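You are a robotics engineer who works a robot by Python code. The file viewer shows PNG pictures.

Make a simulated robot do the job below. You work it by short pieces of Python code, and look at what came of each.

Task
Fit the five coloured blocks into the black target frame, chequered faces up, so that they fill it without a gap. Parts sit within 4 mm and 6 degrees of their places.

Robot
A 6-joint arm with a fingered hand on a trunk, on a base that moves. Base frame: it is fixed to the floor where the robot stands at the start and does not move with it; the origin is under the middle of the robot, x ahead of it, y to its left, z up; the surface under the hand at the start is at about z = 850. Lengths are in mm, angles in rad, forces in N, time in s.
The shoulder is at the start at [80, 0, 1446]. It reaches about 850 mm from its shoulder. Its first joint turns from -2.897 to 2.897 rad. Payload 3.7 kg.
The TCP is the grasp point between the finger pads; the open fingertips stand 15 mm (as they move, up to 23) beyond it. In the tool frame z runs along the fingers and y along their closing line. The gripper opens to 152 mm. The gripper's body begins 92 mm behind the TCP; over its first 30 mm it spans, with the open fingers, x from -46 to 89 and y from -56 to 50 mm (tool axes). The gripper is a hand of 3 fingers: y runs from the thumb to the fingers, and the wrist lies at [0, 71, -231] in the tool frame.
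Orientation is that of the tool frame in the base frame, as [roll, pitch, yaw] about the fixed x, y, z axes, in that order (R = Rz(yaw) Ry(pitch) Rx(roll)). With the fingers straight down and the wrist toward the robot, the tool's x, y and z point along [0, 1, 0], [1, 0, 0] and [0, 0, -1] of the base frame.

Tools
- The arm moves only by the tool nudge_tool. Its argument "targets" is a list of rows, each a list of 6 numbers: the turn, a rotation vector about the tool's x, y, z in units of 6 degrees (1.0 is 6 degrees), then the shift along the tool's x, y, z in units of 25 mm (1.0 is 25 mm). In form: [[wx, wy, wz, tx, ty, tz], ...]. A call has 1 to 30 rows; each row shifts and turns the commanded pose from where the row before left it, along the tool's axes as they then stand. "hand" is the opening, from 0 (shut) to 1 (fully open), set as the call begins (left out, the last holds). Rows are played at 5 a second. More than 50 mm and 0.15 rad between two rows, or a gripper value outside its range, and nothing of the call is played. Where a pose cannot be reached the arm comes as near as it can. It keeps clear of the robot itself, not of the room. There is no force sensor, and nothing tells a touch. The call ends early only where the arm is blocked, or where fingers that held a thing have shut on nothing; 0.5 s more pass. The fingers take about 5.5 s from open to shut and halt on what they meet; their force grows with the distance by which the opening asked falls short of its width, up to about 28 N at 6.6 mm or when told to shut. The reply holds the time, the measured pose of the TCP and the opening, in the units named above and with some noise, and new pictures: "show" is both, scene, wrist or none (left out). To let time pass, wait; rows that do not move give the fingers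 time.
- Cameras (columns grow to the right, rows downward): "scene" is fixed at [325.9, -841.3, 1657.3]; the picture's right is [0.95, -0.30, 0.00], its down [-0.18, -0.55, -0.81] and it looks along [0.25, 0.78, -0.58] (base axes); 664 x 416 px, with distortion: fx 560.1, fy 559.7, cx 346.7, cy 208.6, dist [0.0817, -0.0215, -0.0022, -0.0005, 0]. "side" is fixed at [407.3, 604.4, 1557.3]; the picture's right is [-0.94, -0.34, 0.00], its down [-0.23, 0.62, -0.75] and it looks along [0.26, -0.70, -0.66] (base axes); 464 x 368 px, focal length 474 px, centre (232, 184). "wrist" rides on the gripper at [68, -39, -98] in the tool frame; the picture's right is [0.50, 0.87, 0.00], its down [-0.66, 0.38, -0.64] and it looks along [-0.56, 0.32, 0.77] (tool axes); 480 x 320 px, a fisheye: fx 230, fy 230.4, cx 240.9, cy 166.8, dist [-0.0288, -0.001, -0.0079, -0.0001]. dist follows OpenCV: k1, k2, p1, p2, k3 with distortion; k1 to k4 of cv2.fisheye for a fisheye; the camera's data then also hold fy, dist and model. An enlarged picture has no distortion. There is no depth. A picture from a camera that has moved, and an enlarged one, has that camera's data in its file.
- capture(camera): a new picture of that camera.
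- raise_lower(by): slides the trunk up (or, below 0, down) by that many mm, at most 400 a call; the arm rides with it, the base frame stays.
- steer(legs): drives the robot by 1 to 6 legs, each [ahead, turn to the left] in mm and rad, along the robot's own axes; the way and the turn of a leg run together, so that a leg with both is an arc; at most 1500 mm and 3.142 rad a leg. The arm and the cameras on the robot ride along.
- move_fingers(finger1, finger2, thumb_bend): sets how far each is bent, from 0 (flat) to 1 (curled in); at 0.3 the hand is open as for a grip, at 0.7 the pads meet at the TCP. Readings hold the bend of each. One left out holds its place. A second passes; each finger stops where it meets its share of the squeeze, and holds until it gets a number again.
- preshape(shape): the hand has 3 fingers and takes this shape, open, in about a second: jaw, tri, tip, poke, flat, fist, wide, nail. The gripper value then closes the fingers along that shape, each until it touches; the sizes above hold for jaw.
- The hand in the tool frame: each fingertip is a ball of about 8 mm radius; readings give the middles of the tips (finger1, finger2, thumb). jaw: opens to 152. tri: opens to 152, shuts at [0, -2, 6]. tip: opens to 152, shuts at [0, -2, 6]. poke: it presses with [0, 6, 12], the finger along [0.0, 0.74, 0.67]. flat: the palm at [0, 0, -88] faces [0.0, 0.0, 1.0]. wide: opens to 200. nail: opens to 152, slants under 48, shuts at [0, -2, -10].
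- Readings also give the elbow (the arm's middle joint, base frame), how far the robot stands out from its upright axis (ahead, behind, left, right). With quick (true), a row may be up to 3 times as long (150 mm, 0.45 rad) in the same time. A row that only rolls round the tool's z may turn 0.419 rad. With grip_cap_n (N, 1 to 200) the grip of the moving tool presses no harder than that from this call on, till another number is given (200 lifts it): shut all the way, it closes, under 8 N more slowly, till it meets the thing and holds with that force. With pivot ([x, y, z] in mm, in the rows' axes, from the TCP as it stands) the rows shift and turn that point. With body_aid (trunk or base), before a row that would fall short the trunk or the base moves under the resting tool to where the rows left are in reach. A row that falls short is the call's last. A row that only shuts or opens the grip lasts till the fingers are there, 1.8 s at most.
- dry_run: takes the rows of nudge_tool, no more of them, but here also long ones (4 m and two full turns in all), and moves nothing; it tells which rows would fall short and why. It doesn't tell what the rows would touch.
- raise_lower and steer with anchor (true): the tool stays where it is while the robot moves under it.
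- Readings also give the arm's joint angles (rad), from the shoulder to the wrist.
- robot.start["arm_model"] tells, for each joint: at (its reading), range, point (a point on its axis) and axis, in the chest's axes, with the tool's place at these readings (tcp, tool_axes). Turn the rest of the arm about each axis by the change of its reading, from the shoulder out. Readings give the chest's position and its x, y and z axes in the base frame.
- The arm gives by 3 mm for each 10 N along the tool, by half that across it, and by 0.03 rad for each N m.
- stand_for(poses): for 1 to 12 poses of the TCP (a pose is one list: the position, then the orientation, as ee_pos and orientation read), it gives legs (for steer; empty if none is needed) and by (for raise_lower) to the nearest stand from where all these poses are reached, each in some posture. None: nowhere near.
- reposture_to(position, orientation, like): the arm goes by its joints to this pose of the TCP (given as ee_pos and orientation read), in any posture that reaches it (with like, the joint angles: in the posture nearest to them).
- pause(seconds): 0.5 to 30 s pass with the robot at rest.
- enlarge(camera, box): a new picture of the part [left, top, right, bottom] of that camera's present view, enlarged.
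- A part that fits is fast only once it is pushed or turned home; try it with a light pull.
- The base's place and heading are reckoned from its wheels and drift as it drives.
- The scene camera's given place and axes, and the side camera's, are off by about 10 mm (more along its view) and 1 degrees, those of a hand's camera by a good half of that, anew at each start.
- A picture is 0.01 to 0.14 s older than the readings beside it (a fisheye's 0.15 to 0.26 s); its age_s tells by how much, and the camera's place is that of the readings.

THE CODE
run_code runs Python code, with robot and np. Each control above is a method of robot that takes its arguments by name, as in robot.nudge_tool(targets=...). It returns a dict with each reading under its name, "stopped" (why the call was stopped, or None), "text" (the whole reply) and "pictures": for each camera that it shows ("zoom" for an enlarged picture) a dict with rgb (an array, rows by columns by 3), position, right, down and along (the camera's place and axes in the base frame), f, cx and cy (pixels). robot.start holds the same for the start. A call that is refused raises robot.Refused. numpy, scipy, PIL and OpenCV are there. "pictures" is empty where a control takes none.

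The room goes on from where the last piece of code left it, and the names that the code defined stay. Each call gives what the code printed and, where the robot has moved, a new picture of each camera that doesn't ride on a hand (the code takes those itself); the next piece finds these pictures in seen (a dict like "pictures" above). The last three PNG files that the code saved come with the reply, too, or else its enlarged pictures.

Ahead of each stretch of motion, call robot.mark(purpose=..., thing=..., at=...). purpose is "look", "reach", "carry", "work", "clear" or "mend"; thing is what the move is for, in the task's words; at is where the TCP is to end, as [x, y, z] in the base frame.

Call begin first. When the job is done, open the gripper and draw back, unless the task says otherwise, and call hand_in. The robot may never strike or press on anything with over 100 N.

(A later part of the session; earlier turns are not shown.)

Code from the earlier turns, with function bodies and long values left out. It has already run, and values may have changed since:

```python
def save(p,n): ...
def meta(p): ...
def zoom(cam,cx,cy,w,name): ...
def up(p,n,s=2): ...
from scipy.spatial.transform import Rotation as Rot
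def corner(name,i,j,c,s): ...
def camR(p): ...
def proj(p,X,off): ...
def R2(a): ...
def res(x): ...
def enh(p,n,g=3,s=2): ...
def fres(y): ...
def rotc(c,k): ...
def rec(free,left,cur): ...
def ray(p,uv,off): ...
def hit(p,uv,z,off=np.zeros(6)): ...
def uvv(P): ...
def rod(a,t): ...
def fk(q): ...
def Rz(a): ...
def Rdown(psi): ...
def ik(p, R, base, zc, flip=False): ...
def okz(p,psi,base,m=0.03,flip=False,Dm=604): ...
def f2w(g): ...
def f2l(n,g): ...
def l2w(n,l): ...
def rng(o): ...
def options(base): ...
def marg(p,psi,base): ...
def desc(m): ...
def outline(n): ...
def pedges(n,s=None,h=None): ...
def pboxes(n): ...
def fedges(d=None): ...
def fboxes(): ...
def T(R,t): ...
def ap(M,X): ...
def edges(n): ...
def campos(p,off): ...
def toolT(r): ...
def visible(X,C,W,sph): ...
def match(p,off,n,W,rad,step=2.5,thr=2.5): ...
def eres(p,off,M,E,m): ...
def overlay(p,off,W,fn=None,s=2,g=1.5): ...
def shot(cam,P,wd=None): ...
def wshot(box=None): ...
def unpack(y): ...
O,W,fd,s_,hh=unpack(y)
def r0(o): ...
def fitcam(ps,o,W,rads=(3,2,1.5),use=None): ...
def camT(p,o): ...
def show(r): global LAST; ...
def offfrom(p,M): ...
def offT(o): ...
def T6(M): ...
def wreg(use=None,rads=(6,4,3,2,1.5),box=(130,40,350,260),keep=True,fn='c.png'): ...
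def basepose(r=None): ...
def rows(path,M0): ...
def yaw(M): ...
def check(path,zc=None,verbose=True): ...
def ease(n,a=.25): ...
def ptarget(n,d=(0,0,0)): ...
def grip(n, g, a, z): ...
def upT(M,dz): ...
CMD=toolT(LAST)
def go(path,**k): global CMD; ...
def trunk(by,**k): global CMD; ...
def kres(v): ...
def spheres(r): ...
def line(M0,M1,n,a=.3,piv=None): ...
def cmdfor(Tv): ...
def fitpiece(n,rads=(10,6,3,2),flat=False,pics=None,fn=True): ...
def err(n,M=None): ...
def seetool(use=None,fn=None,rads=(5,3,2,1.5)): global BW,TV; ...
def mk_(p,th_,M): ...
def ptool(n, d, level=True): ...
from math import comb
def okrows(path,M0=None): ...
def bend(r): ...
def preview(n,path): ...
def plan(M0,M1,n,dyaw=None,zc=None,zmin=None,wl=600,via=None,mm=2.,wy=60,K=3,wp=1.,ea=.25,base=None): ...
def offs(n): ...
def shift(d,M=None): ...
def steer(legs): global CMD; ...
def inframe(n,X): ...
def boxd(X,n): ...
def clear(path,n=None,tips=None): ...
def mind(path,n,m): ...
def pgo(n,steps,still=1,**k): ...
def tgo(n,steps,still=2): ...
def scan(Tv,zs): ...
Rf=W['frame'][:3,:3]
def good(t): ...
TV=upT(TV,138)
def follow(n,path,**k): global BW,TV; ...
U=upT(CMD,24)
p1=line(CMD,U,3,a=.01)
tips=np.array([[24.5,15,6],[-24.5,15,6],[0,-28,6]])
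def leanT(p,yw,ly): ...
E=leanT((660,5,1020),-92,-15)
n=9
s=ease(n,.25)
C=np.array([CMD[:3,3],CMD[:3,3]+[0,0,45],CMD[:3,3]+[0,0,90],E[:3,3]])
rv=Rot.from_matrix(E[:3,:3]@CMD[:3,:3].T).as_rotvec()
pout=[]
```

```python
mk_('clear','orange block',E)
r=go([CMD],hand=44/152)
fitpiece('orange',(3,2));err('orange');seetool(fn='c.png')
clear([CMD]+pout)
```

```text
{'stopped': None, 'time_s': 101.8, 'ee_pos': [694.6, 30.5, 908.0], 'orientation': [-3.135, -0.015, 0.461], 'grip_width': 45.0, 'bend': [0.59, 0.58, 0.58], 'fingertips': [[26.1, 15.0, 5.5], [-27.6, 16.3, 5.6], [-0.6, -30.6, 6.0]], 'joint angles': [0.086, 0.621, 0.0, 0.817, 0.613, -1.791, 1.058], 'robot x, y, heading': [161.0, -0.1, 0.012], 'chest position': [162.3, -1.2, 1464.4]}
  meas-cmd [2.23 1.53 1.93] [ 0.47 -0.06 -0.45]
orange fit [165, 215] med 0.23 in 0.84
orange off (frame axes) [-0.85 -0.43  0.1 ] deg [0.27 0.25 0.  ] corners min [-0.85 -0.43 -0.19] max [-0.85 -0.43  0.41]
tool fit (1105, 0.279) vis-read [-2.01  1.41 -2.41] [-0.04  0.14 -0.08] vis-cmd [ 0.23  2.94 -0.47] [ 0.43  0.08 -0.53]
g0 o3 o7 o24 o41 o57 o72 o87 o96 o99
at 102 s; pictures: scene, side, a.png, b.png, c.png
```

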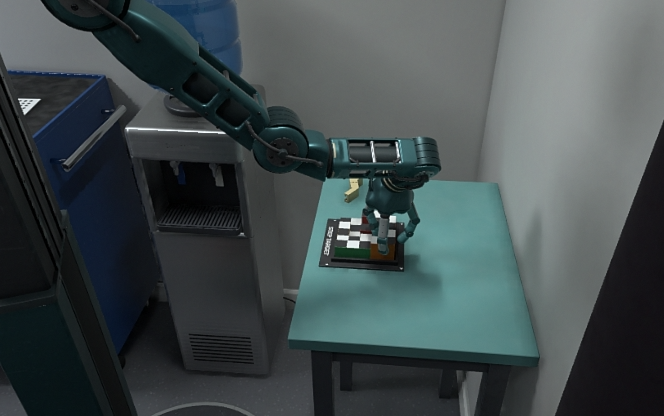

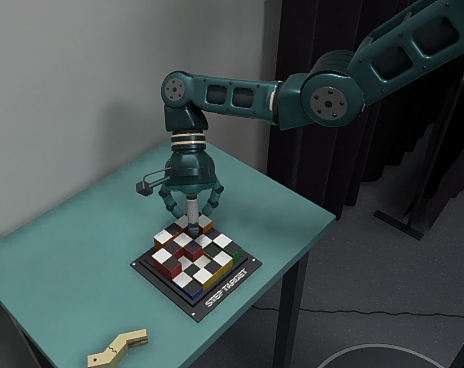

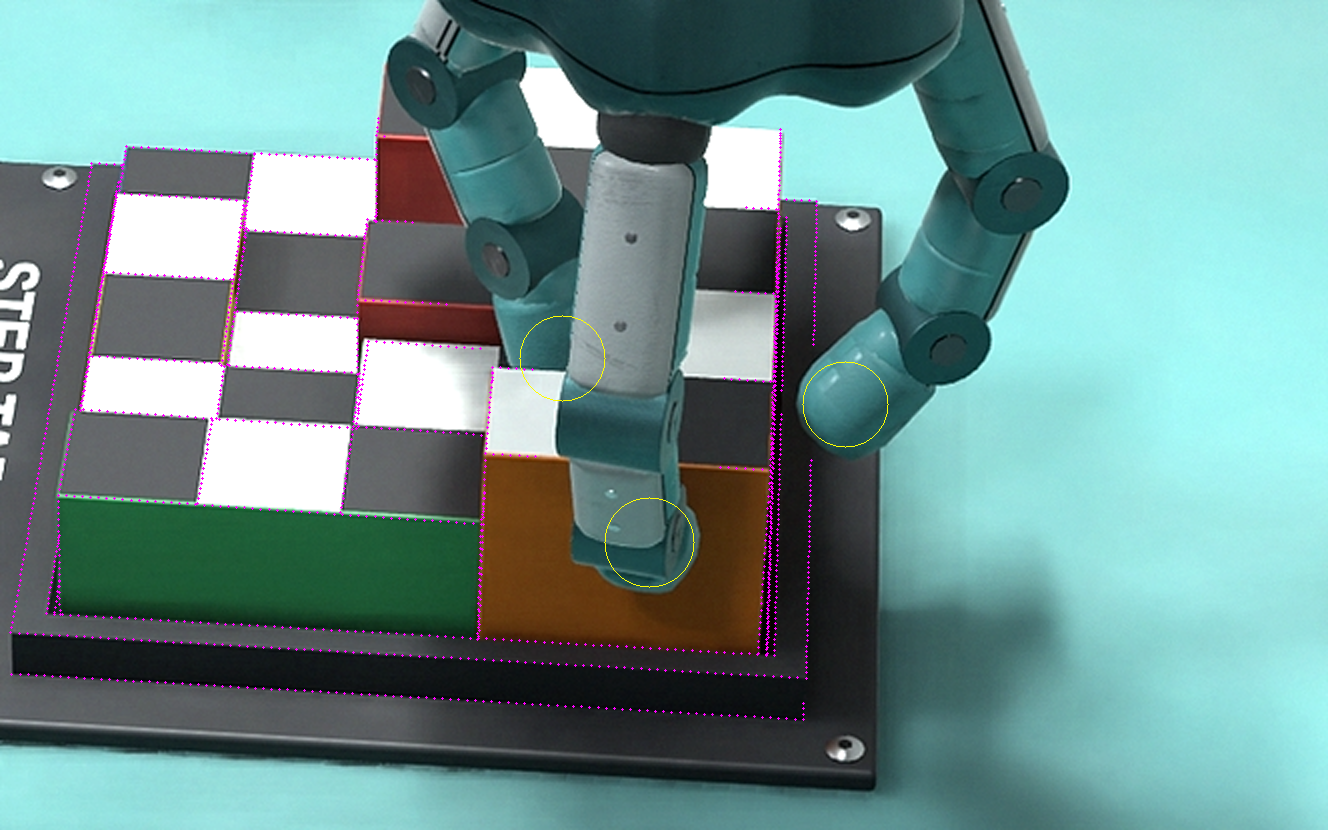

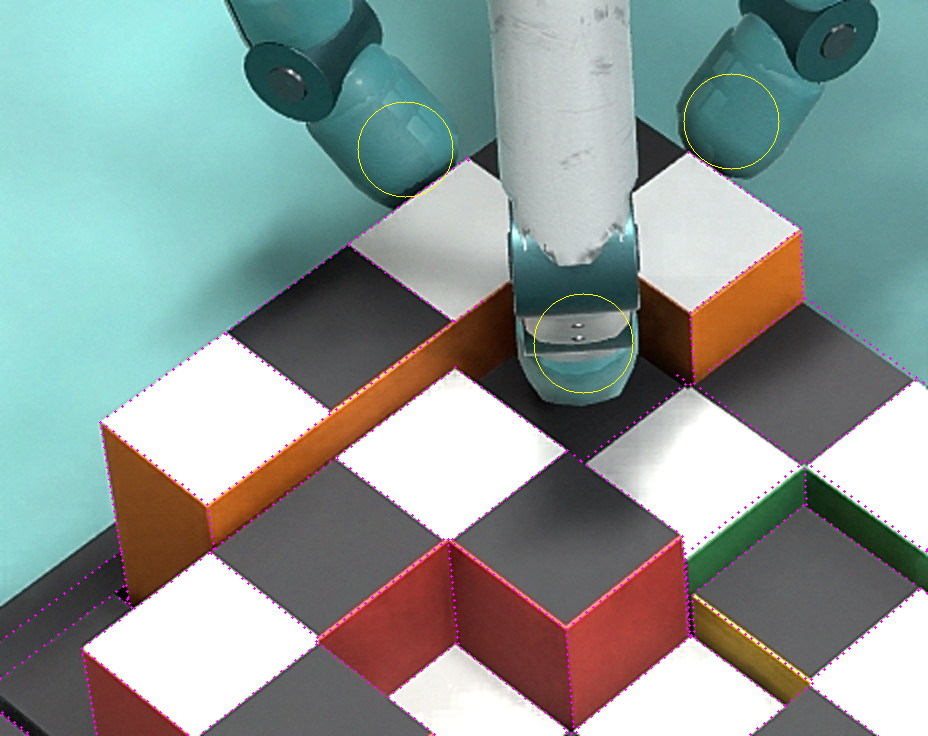

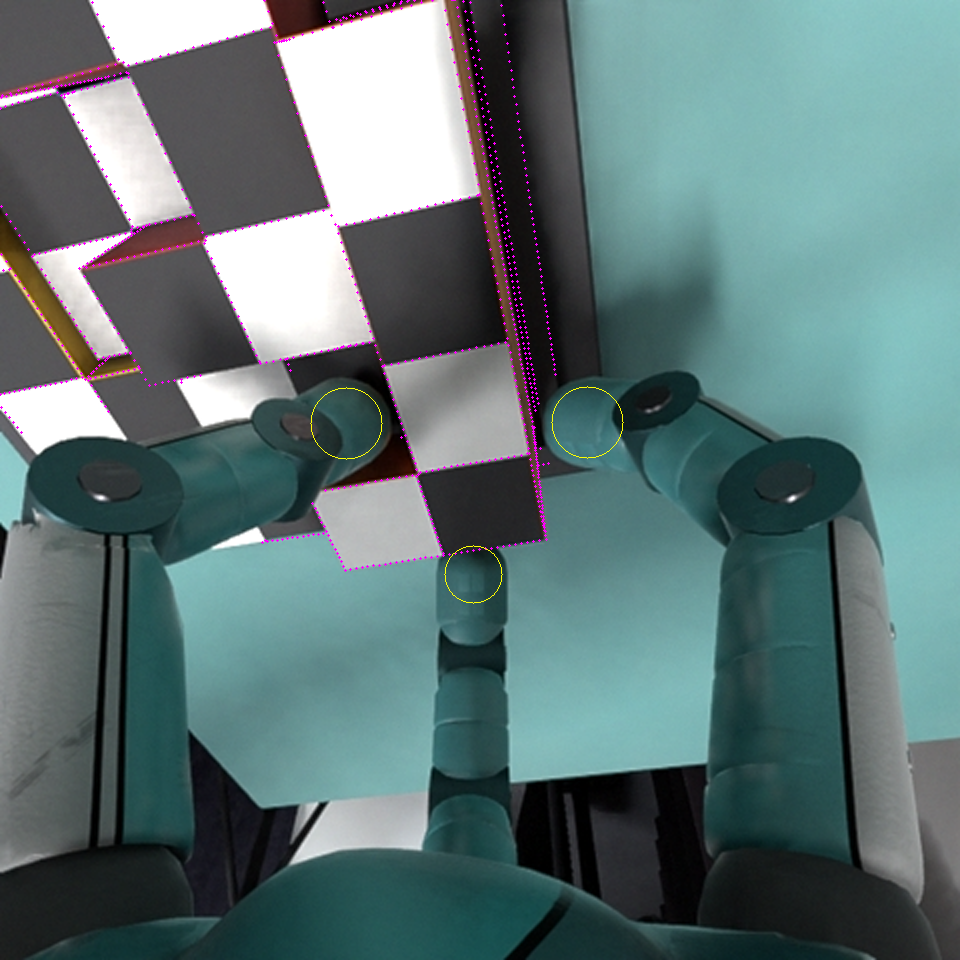

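```python
r=go(pout)
for it in range(2):
    for n_ in ['blue','yellow','orange','green','red']:
        fitpiece(n_,(3,2))
        if it: err(n_)
```

```text
{'stopped': None, 'time_s': 104.0, 'ee_pos': [663.1, 6.9, 1021.5], 'orientation': [-3.129, -0.268, -0.042], 'grip_width': 43.7, 'bend': [0.59, 0.58, 0.58], 'fingertips': [[26.1, 15.0, 5.5], [-26.2, 15.0, 5.9], [-0.6, -30.6, 6.0]], 'joint angles': [0.192, 0.246, 0.0, 1.852, 0.778, -1.85, 1.653], 'robot x, y, heading': [161.0, -0.1, 0.012], 'chest position': [162.5, -1.2, 1464.3]}
  meas-cmd [3.1 1.9 1.5] [ 0.16 -0.37 -0.29]
blue fit [107, 205] med 0.22 in 0.9
yellow fit [166, 237] med 0.23 in 0.85
orange fit [164, 215] med 0.22 in 0.8
green fit [210, 239] med 0.23 in 0.84
red fit [53, 342] med 0.25 in 0.91
blue fit [106, 203] med 0.19 in 0.93
blue off (frame axes) [-0.19  0.57  0.08] deg [ 0.03 -0.25  0.  ] corners min [-0.19  0.57 -0.09] max [-0.19  0.57  0.25]
yellow fit [159, 237] med 0.23 in 0.87
yellow off (frame axes) [0.44 0.16 0.06] deg [-0.05  0.17  0.02] corners min [ 0.43  0.15 -0.02] max [0.46 0.17 0.15]
orange fit [164, 216] med 0.22 in 0.82
orange off (frame axes) [-0.76 -0.61  0.04] deg [ 0.12  0.19 -0.15] corners min [-0.87 -0.65 -0.11] max [-0.6  -0.52  0.19]
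green fit [211, 239] med 0.27 in 0.82
green off (frame axes) [-0.02  0.58  0.02] deg [ 0.71  0.13 -0.21] corners min [-0.1   0.4  -0.31] max [0.09 0.78 0.38]
red fit [53, 343] med 0.23 in 0.91
red off (frame axes) [-0.76  0.78  0.13] deg [-0.04 -0.58 -0.05] corners min [-0.79  0.76 -0.19] max [-0.73  0.81  0.39]
at 104 s; pictures: scene, side, a.png, b.png
```

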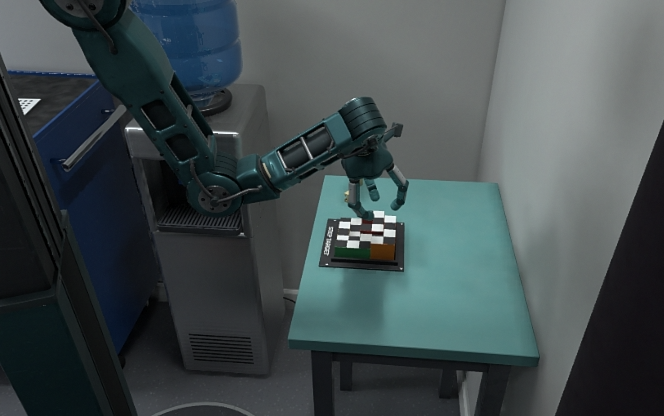

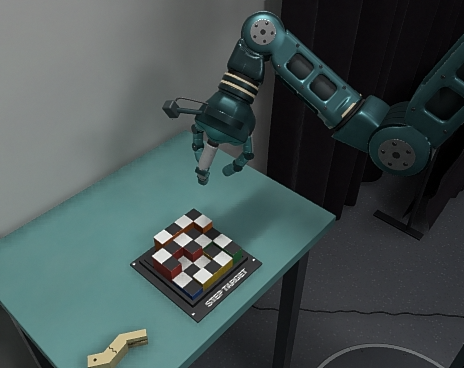

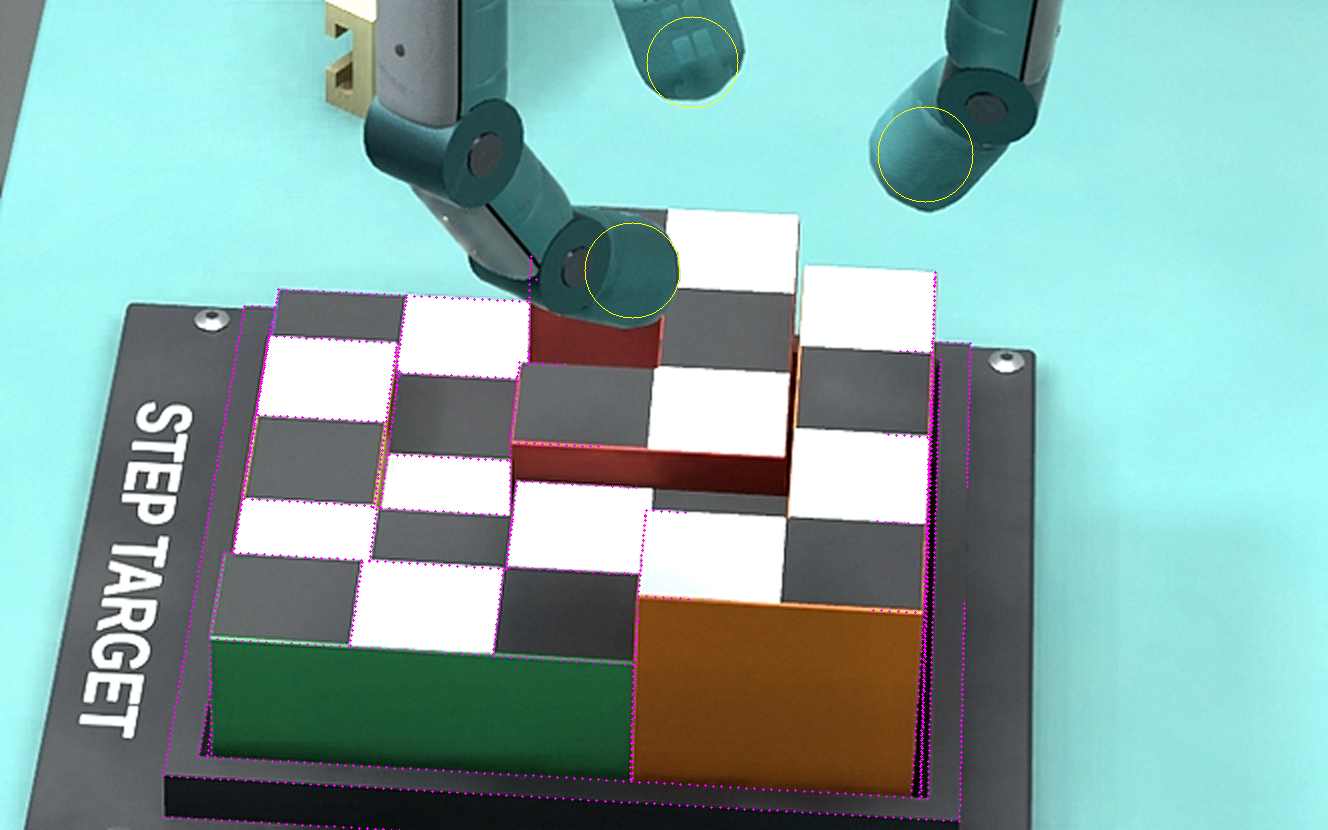

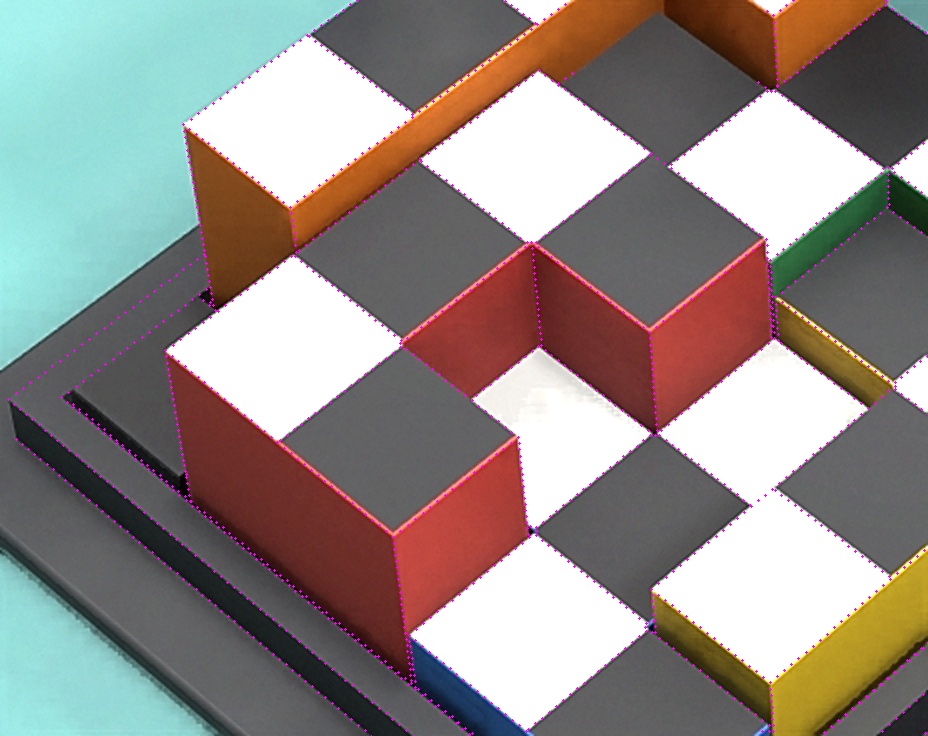

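```python
from PIL import Image
a=robot.enlarge(camera='side',box=[120,200,276,324])['pictures']['zoom']['rgb'];Image.fromarray(np.asarray(a,dtype=np.uint8)).resize((928,736),Image.LANCZOS).save('a.png')
a=robot.enlarge(camera='scene',box=[300,195,428,275])['pictures']['zoom']['rgb'];Image.fromarray(np.asarray(a,dtype=np.uint8)).save('b.png')
a=robot.capture(camera='wrist')['pictures']['wrist']['rgb'];Image.fromarray(np.asarray(a,dtype=np.uint8)).resize((960,640),Image.LANCZOS).save('c.png')
```

```text
at 104 s; pictures: a.png, b.png, c.png
```

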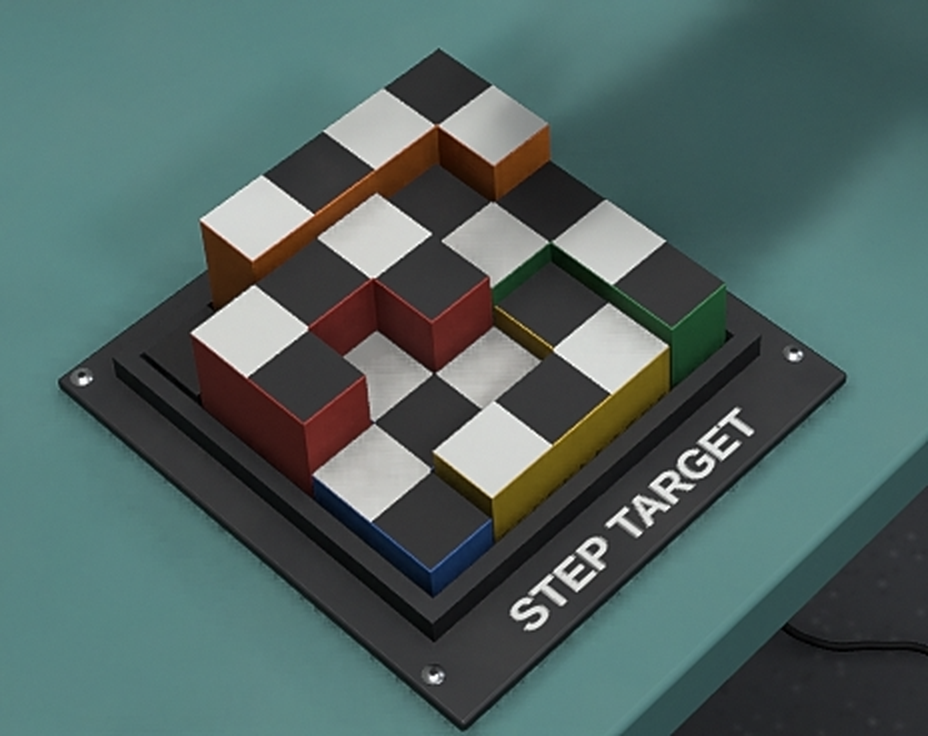

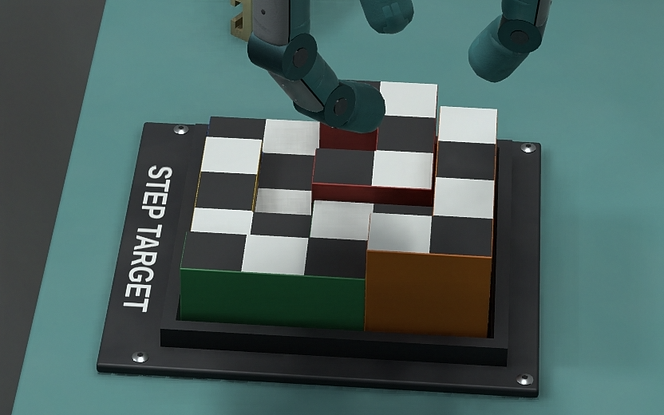

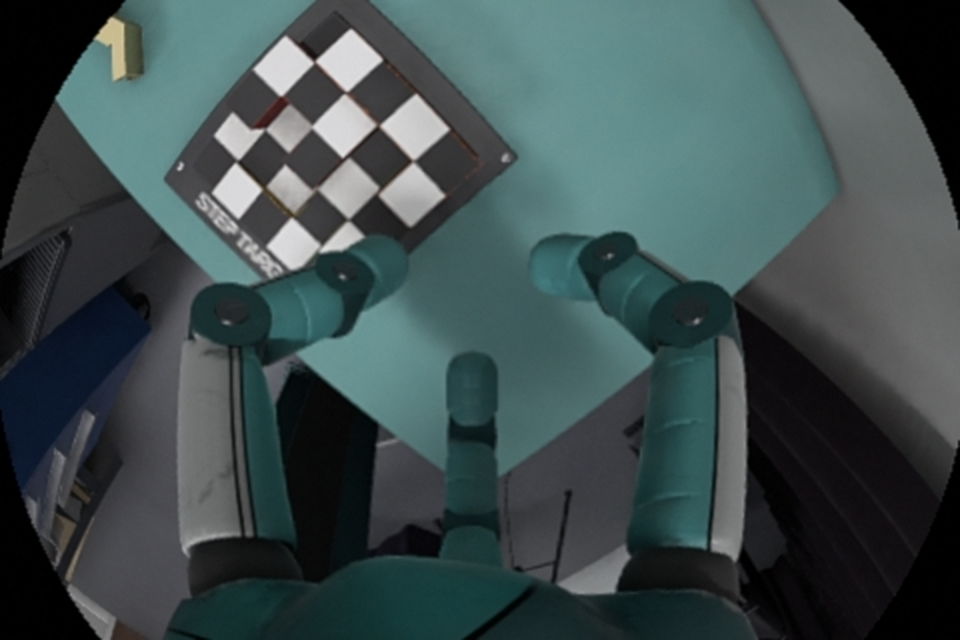

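Request:
hand_in()

```text
Handed in.
```

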